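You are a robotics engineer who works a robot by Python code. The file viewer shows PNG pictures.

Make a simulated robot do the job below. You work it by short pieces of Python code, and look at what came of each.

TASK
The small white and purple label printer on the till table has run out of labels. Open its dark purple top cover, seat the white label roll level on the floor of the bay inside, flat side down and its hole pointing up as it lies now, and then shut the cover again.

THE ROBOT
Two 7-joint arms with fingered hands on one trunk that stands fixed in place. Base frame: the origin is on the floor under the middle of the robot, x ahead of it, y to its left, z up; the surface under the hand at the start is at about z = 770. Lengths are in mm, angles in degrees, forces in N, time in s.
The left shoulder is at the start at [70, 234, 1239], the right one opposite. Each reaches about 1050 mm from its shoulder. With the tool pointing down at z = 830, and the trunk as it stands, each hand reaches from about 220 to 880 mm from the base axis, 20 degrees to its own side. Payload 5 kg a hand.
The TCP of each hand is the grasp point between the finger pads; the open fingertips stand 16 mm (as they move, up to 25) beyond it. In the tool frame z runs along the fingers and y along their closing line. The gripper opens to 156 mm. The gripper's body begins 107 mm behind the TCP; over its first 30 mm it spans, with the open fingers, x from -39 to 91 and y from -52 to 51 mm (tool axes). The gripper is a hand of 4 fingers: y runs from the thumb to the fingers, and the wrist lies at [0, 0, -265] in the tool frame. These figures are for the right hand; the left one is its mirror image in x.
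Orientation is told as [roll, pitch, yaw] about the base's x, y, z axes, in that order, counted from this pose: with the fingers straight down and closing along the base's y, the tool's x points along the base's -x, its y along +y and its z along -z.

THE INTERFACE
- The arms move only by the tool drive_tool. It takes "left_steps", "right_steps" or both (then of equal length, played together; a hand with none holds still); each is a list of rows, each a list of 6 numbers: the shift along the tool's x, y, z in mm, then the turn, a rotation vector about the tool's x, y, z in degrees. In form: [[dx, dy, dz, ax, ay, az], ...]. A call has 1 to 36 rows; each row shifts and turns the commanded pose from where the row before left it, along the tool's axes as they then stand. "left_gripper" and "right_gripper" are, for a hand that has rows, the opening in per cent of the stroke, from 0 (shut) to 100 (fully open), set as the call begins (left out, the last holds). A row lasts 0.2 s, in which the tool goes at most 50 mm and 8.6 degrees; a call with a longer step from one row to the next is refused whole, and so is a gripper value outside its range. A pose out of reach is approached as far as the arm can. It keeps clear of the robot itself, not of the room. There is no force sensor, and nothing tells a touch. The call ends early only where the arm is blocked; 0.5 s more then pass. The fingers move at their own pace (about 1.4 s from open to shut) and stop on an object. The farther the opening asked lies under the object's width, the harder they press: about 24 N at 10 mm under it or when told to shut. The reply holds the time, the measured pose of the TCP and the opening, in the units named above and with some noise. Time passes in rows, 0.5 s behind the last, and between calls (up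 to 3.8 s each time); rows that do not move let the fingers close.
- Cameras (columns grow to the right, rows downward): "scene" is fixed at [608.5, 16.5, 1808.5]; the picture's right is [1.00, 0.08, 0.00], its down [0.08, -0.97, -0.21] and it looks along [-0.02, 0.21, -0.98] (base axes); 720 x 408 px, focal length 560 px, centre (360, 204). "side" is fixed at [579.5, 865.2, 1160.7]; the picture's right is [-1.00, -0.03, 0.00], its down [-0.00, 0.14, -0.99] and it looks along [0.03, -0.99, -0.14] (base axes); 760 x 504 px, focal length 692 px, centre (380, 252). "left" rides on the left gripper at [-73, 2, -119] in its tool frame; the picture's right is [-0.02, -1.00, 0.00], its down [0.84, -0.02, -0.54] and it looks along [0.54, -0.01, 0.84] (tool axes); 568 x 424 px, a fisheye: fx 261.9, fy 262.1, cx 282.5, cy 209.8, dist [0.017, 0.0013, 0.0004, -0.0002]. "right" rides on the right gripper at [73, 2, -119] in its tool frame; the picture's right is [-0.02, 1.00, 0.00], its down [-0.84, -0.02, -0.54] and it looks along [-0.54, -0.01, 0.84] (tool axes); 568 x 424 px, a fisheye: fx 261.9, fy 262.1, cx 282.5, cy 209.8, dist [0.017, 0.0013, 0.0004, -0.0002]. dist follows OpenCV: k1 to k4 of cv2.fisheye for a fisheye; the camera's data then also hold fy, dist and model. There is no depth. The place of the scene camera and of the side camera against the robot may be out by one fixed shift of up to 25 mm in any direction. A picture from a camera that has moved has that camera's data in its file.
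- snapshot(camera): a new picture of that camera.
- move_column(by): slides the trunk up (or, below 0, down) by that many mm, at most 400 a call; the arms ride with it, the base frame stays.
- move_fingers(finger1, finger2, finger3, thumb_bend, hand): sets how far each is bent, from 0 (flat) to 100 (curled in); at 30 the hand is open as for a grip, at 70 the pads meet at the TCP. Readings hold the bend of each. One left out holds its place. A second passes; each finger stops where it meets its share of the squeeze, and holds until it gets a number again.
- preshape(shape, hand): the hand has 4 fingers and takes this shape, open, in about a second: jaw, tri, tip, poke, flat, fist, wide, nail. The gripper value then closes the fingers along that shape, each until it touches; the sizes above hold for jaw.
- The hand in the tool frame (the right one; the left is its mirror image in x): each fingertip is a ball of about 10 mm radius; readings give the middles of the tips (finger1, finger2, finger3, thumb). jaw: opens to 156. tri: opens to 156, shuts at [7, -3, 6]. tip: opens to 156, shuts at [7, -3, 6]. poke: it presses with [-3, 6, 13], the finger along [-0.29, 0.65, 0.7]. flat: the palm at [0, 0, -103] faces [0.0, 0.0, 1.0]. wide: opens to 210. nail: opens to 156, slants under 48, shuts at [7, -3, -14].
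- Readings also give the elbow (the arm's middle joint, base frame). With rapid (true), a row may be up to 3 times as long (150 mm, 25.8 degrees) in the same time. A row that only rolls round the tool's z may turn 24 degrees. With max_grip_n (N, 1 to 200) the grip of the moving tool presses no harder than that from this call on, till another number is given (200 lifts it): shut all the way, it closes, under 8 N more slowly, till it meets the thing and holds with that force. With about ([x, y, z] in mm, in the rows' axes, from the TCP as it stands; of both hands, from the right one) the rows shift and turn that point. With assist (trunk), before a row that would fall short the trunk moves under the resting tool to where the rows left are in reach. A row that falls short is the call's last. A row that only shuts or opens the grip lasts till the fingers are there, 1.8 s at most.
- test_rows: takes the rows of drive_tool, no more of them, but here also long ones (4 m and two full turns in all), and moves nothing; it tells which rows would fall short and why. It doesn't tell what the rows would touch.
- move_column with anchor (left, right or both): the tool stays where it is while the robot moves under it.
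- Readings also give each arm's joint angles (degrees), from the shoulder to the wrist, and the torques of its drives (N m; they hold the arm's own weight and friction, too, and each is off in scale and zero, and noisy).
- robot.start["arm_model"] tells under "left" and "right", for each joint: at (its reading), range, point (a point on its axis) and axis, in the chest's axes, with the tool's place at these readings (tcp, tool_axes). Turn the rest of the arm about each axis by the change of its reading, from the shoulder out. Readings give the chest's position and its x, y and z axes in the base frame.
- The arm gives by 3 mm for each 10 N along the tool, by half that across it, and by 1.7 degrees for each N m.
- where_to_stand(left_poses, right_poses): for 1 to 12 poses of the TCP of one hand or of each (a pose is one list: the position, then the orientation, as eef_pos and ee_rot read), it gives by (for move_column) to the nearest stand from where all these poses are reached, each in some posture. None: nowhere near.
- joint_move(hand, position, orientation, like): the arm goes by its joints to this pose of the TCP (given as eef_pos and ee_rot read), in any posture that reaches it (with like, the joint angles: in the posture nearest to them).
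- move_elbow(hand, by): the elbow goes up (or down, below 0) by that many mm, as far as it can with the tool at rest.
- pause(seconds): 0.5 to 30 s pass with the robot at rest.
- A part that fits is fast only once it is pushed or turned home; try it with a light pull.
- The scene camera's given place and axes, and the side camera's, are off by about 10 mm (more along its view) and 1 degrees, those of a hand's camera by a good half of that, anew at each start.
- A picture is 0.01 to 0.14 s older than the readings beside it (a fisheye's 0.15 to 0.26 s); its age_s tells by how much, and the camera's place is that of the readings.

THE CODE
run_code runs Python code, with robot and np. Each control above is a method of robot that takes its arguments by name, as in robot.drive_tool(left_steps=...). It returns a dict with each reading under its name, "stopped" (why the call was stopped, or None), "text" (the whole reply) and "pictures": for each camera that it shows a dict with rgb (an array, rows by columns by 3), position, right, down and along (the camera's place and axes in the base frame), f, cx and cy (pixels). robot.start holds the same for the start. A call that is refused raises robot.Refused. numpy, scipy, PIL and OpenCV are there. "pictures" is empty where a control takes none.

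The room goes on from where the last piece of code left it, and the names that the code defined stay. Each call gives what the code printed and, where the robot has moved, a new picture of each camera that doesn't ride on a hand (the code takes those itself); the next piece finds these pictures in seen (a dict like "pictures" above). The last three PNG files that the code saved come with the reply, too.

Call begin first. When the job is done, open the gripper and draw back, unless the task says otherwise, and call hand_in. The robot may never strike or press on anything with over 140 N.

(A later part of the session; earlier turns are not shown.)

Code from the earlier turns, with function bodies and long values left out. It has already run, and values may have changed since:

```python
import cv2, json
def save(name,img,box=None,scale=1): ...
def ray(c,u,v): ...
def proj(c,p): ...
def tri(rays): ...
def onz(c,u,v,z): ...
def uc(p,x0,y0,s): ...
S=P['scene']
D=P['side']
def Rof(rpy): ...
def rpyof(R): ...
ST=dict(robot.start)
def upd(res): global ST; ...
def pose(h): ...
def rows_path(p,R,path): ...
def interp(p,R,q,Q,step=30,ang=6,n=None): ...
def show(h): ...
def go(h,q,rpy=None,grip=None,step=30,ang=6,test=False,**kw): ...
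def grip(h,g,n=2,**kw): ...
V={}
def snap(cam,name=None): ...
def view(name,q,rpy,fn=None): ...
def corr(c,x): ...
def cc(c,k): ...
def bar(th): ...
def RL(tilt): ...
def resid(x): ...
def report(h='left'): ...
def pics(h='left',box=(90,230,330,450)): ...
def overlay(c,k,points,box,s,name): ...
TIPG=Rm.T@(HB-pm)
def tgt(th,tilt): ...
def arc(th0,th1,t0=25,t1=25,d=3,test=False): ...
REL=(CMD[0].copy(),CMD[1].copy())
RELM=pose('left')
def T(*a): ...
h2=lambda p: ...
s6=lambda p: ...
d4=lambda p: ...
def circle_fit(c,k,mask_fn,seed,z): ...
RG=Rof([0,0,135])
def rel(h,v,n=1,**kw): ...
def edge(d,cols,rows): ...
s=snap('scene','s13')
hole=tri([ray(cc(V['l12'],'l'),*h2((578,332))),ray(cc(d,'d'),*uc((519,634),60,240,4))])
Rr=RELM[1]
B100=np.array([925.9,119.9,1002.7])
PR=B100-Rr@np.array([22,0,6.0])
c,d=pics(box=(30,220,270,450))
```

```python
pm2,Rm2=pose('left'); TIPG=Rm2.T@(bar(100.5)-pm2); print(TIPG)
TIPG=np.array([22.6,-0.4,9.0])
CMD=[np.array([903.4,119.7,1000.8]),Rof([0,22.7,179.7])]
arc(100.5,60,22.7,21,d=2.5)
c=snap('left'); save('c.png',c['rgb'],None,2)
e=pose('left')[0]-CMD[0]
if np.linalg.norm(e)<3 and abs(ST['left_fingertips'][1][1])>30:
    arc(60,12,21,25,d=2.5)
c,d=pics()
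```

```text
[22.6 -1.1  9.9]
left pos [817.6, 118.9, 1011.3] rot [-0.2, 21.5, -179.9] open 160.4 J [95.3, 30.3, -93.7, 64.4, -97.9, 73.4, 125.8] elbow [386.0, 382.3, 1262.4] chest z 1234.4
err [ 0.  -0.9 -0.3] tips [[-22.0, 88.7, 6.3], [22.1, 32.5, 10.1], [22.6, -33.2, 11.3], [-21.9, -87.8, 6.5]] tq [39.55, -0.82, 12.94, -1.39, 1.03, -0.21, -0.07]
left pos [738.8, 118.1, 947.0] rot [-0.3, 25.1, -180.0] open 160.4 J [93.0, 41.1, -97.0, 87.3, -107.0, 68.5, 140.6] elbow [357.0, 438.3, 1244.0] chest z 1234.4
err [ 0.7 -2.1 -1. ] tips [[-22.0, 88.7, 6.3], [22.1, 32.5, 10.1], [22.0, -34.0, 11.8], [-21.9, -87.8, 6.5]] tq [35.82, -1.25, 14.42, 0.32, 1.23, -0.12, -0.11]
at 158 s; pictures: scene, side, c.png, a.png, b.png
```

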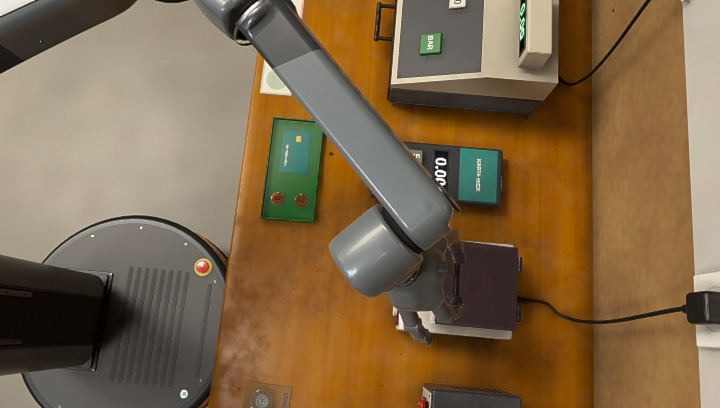

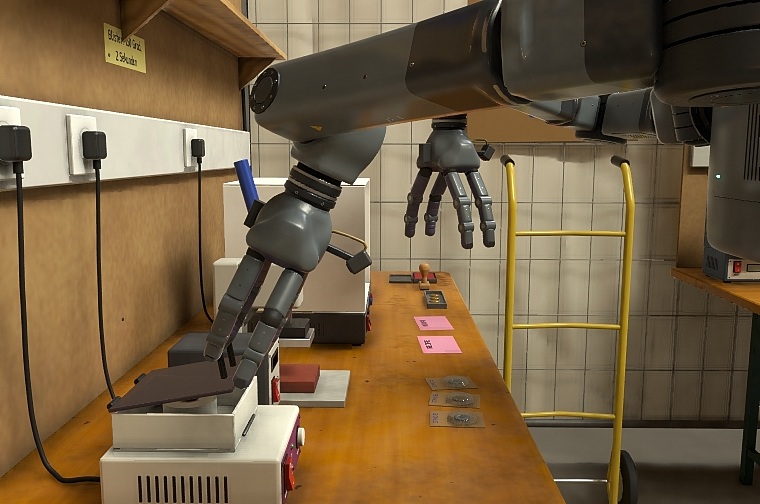

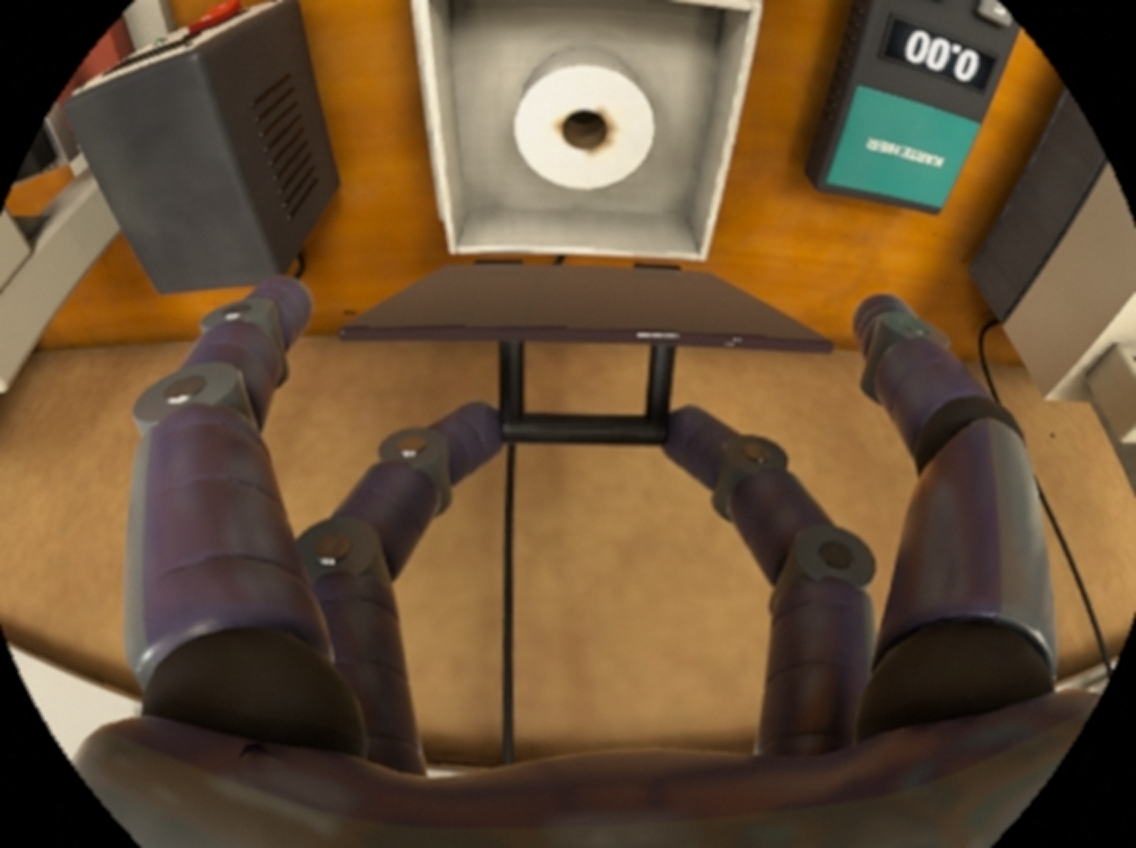

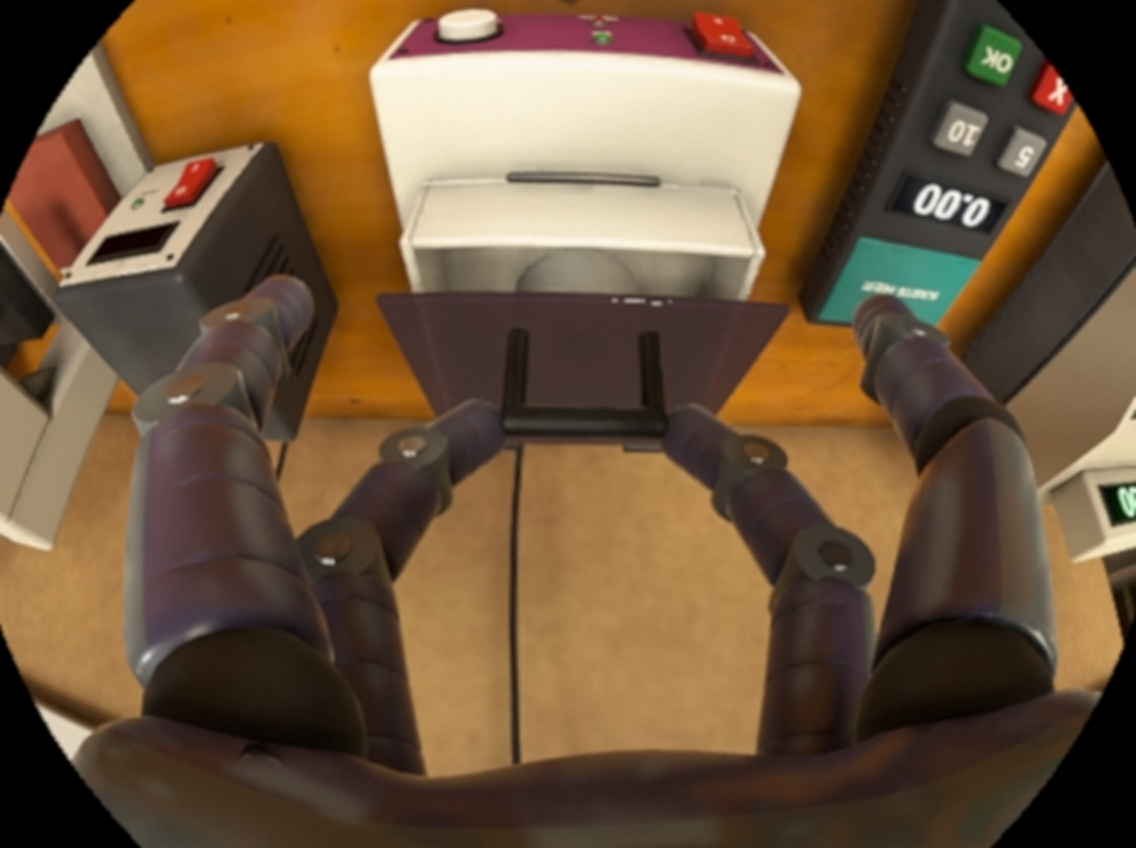

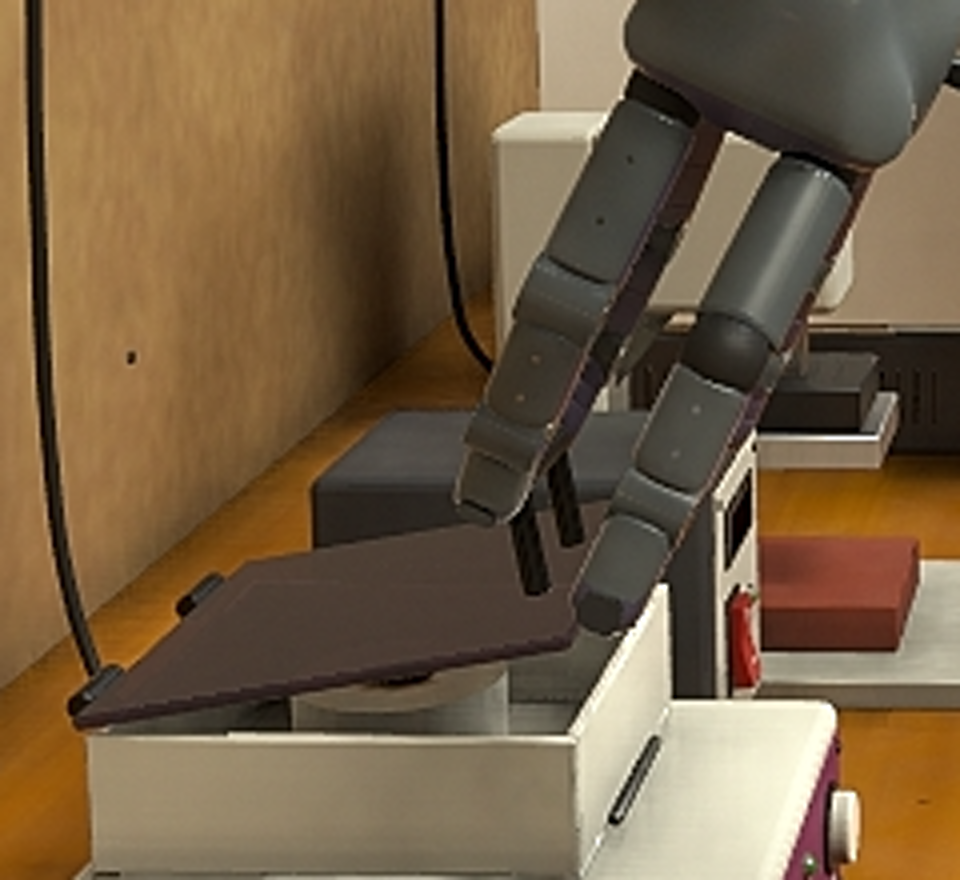

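```python
TH=12
def gap():
    d=snap('side'); return edge(d,(222,230),(400,420))
for th in (5,3,2,1):
    arc(TH,th,25,25,d=1); TH=th
    print(th,'cover lower edge row',gap(),'closed',edge(D,(222,230),(400,420)))
    if ST['left_joint torques'][0]<32.5: break
c,d=pics()
```

```text
left pos [731.2, 118.6, 933.4] rot [-0.3, 25.1, -180.0] open 160.4 J [92.1, 41.6, -97.4, 88.4, -108.1, 67.7, 141.7] elbow [353.8, 441.7, 1239.9] chest z 1234.4
err [-0.5 -1.7 -0.8] tips [[-22.0, 88.7, 6.3], [22.1, 32.5, 10.1], [22.2, -34.0, 11.7], [-21.9, -87.8, 6.5]] tq [35.04, -1.18, 14.24, -0.11, 1.32, 0.0, -0.12]
5 cover lower edge row 413.5 closed 414.09
left pos [730.8, 119.6, 929.5] rot [-0.3, 25.1, -180.0] open 160.4 J [91.8, 41.7, -97.6, 88.7, -108.4, 67.5, 142.0] elbow [356.7, 443.5, 1236.9] chest z 1234.7
err [ 0.5 -0.7 -0.6] tips [[-22.0, 88.7, 6.3], [22.1, 32.5, 10.1], [22.2, -34.0, 11.7], [-21.9, -87.8, 6.5]] tq [34.08, -0.57, 13.46, 0.76, 1.54, 0.02, -0.16]
3 cover lower edge row 413.5 closed 414.09
left pos [730.0, 118.5, 928.2] rot [-0.3, 25.1, -180.0] open 160.4 J [91.7, 41.7, -97.6, 88.7, -108.6, 67.3, 142.1] elbow [355.3, 443.4, 1238.1] chest z 1234.7
err [ 0.4 -1.8  0.1] tips [[-22.0, 88.7, 6.3], [22.1, 32.5, 10.1], [22.2, -34.0, 11.7], [-21.9, -87.8, 6.5]] tq [35.71, -0.35, 14.15, 0.56, 1.21, -0.1, -0.11]
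2 cover lower edge row 413.65 closed 414.09
left pos [730.4, 119.6, 928.3] rot [-0.4, 25.4, -180.0] open 160.4 J [91.6, 41.8, -97.7, 88.9, -108.9, 67.2, 142.3] elbow [355.3, 443.4, 1238.1] chest z 1234.7
err [ 1.5 -0.7  2.3] tips [[-22.0, 88.7, 6.3], [22.1, 32.5, 10.1], [22.2, -34.0, 11.7], [-21.9, -87.8, 6.5]] tq [32.56, -0.58, 13.12, 1.03, 1.65, 0.11, -0.07]
1 cover lower edge row 415.33 closed 414.09
at 164 s; pictures: scene, side, a.png, b.png
```

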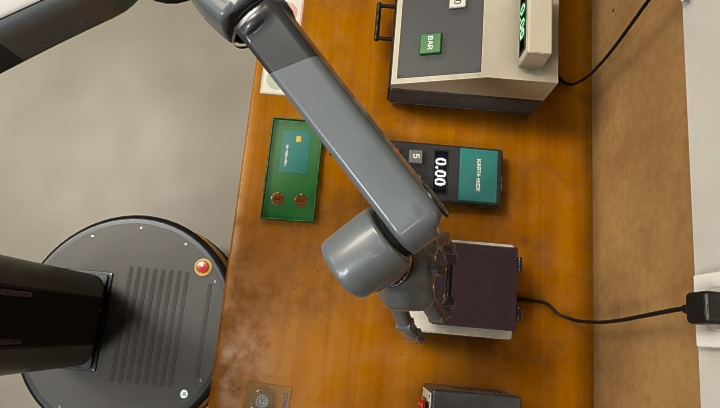

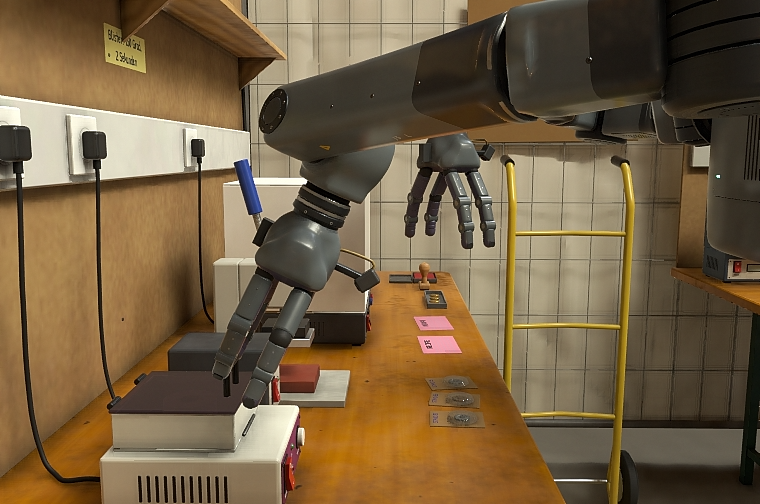

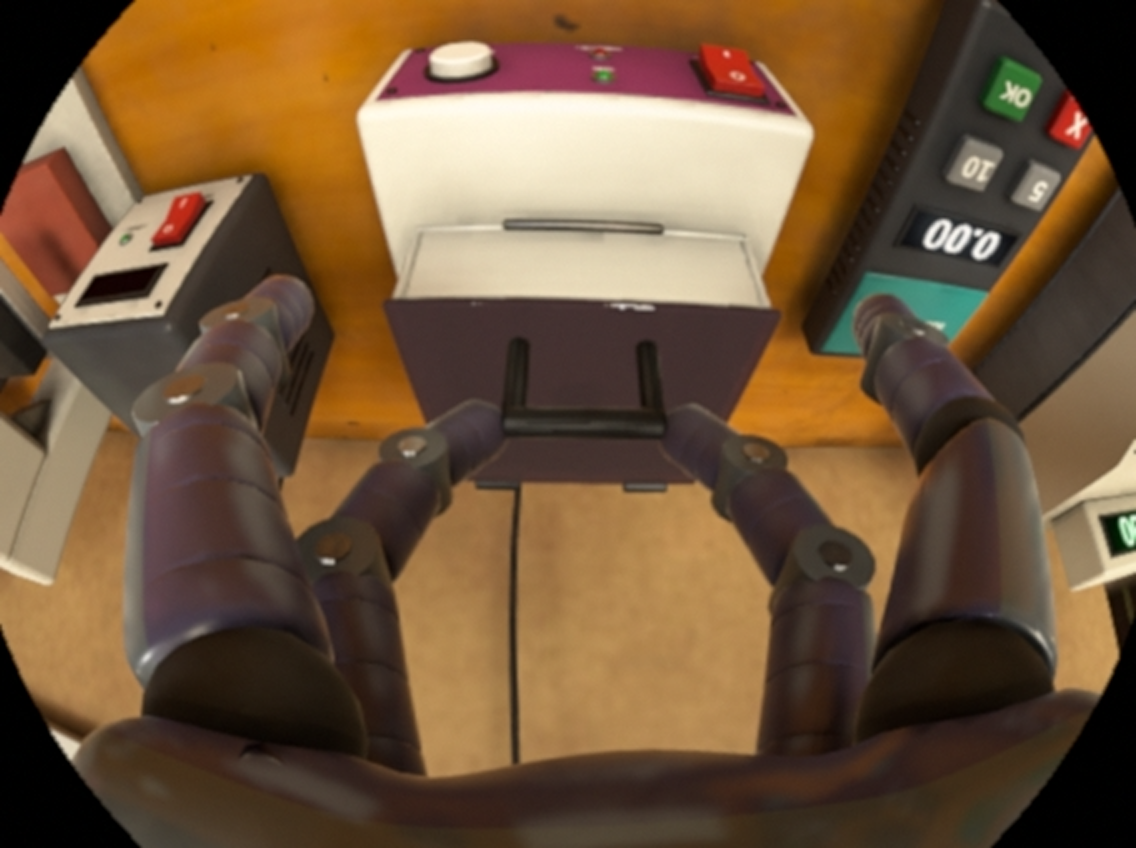

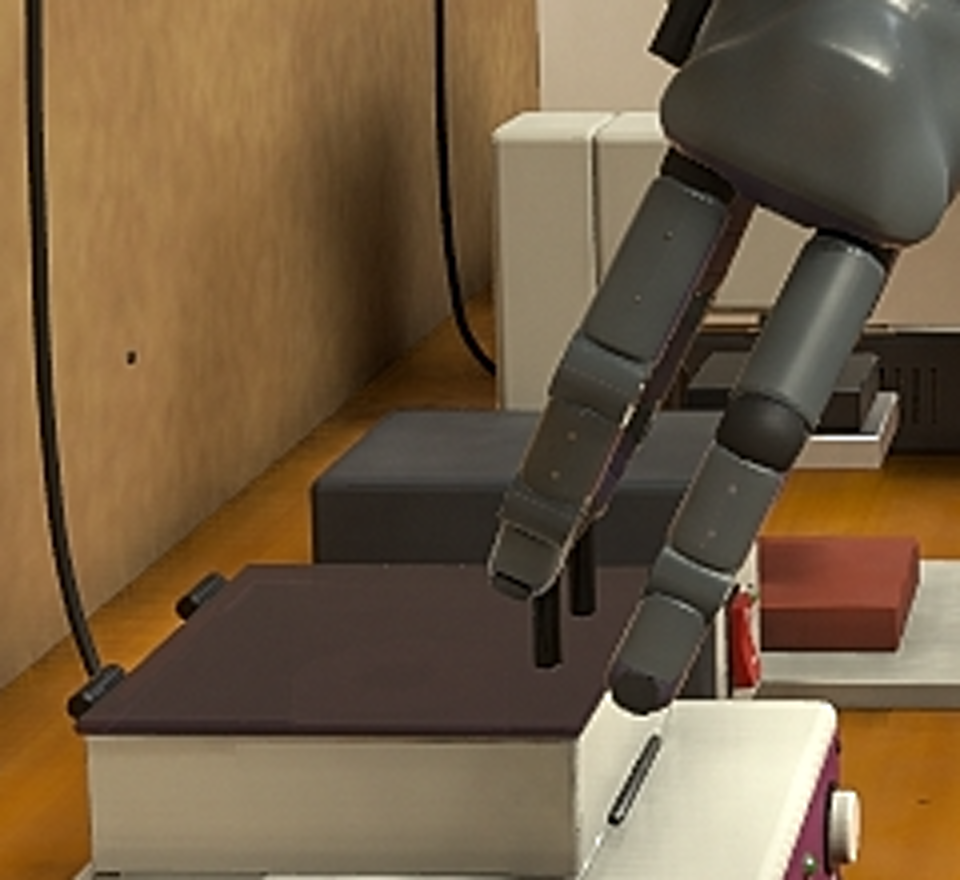

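```python
upd(robot.move_fingers(finger2=53,finger3=53,hand='left'))
upd(robot.move_fingers(finger2=49,finger3=49,hand='left')); report()
p,R=pose('left')
go('left',p-R[:,2]*70,R,step=12)
go('left',[680,121,1000],RL(30)); upd(robot.pause(seconds=0.5))
save('a.png',snap('left')['rgb'],None,2)
go('left',[520,400,1140],Rof([0,0,170]),grip=100); upd(robot.pause(seconds=2))
s=snap('scene');d=snap('side')
def big(im,box,k): x0,y0,x1,y1=box; return cv2.resize(im[y0:y1,x0:x1],None,fx=k,fy=k,interpolation=cv2.INTER_CUBIC)
save('b.png',np.vstack([big(D['rgb'],(90,340,320,504),4)[:480],big(d['rgb'],(90,340,320,504),4)[:480]]))
df=lambda a,b:np.clip(np.abs(a.astype(int)-b.astype(int))*4,0,255).astype(np.uint8)
save('c.png',np.vstack([np.pad(df(S['rgb'],s['rgb']),((0,0),(0,40),(0,0))),df(D['rgb'],d['rgb'])]))
print(edge(d,(222,230),(400,420)),edge(D,(222,230),(400,420)),ST['left_bend'],ST['left_opening'])
```

```text
tips [[711.9, 30.6, 911.4], [752.1, 69.1, 930.6], [751.1, 169.8, 930.5], [711.1, 205.4, 913.0]] [30.0, 49.0, 49.0, 32.0]
left pos [699.0, 119.7, 990.2] rot [-0.5, 25.1, -180.0] open 160.1 J [96.7, 45.4, -95.9, 95.7, -105.7, 73.0, 143.5] elbow [340.0, 462.5, 1261.2] chest z 1235.2
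left pos [678.7, 119.9, 1001.3] rot [0.1, 30.3, -179.8] open 160.1 J [97.6, 49.4, -95.9, 103.8, -110.6, 71.6, 148.7] elbow [322.5, 476.2, 1263.2] chest z 1234.9
left pos [521.8, 402.7, 1136.8] rot [0.2, 0.3, 170.0] open 155.0 J [108.0, 80.3, -88.7, 99.5, -83.5, 108.0, 100.3] elbow [158.8, 574.7, 1263.5] chest z 1236.0
414.12 414.09 [30.0, 30.0, 30.0, 30.0] 155.0
at 175 s; pictures: scene, side, a.png, b.png, c.png
```

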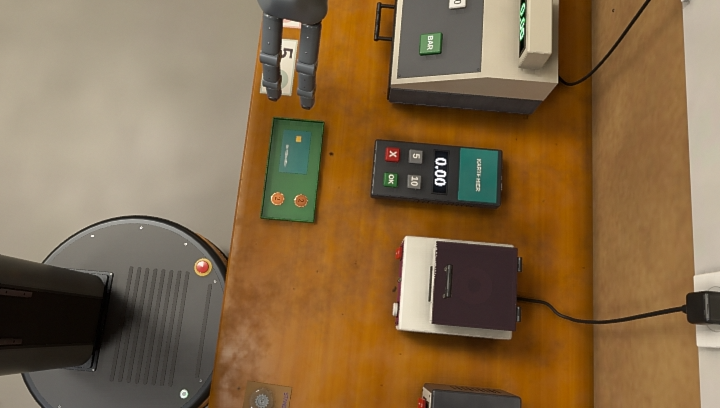

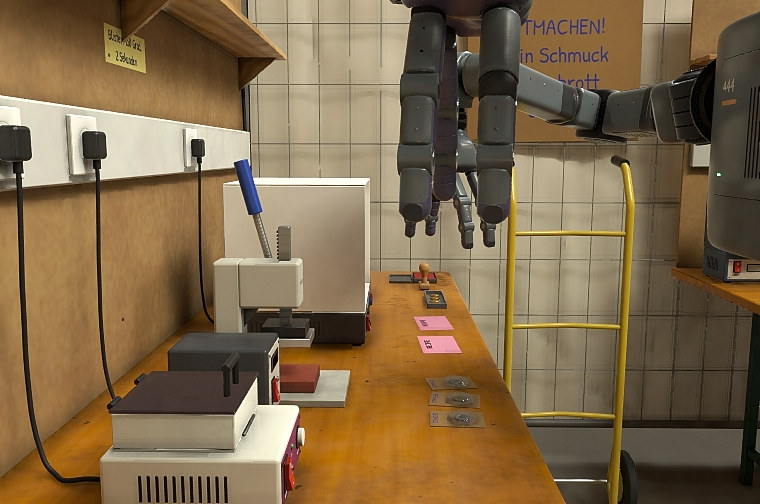

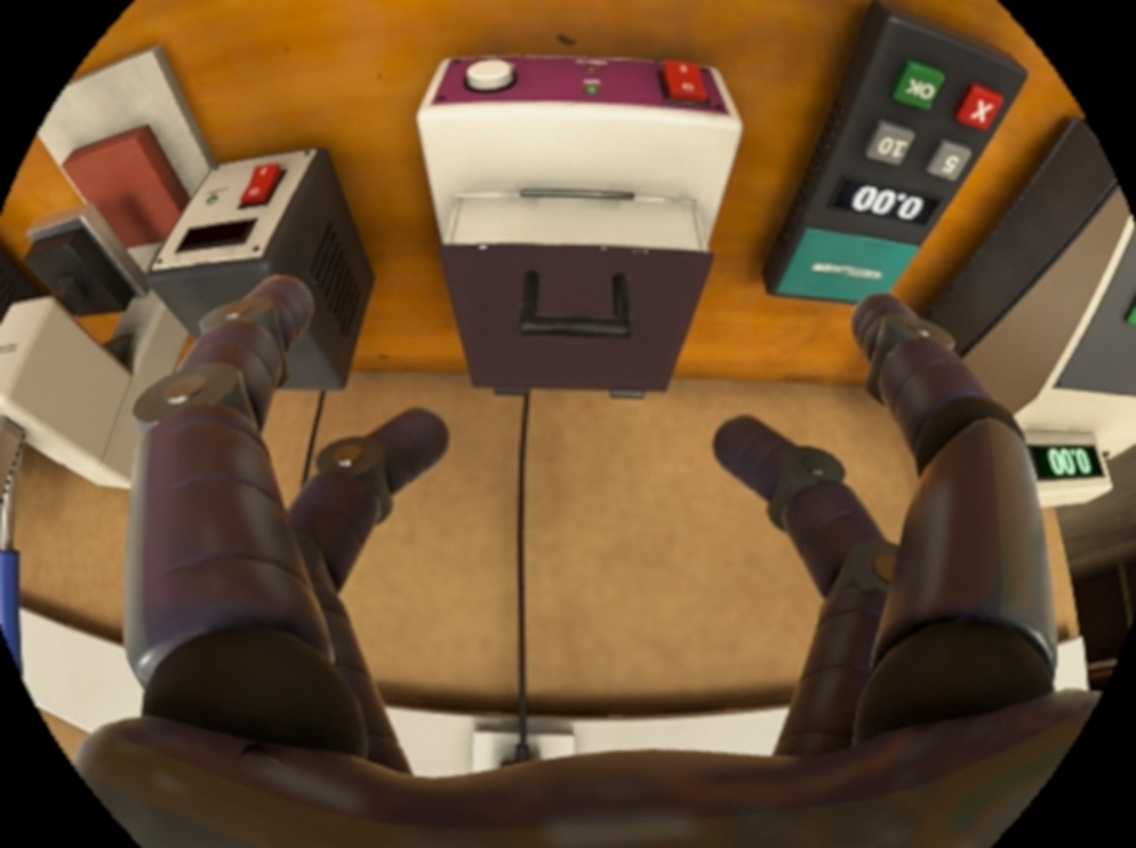

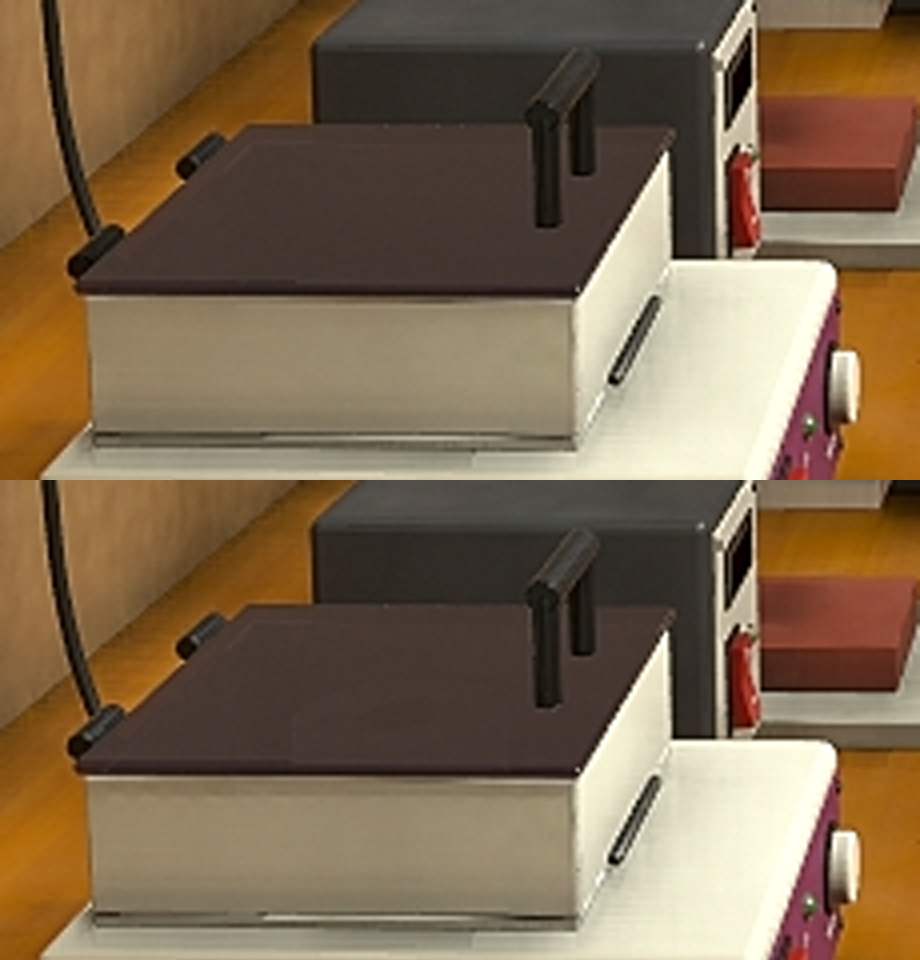

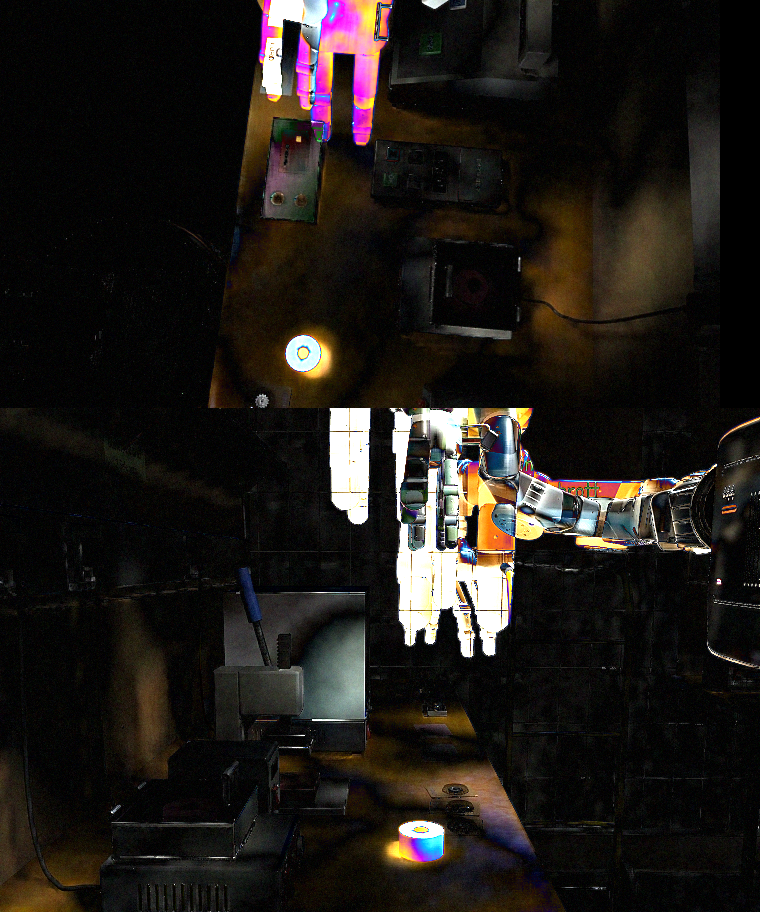

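Request:
hand_in()

```text
Handed in.
```

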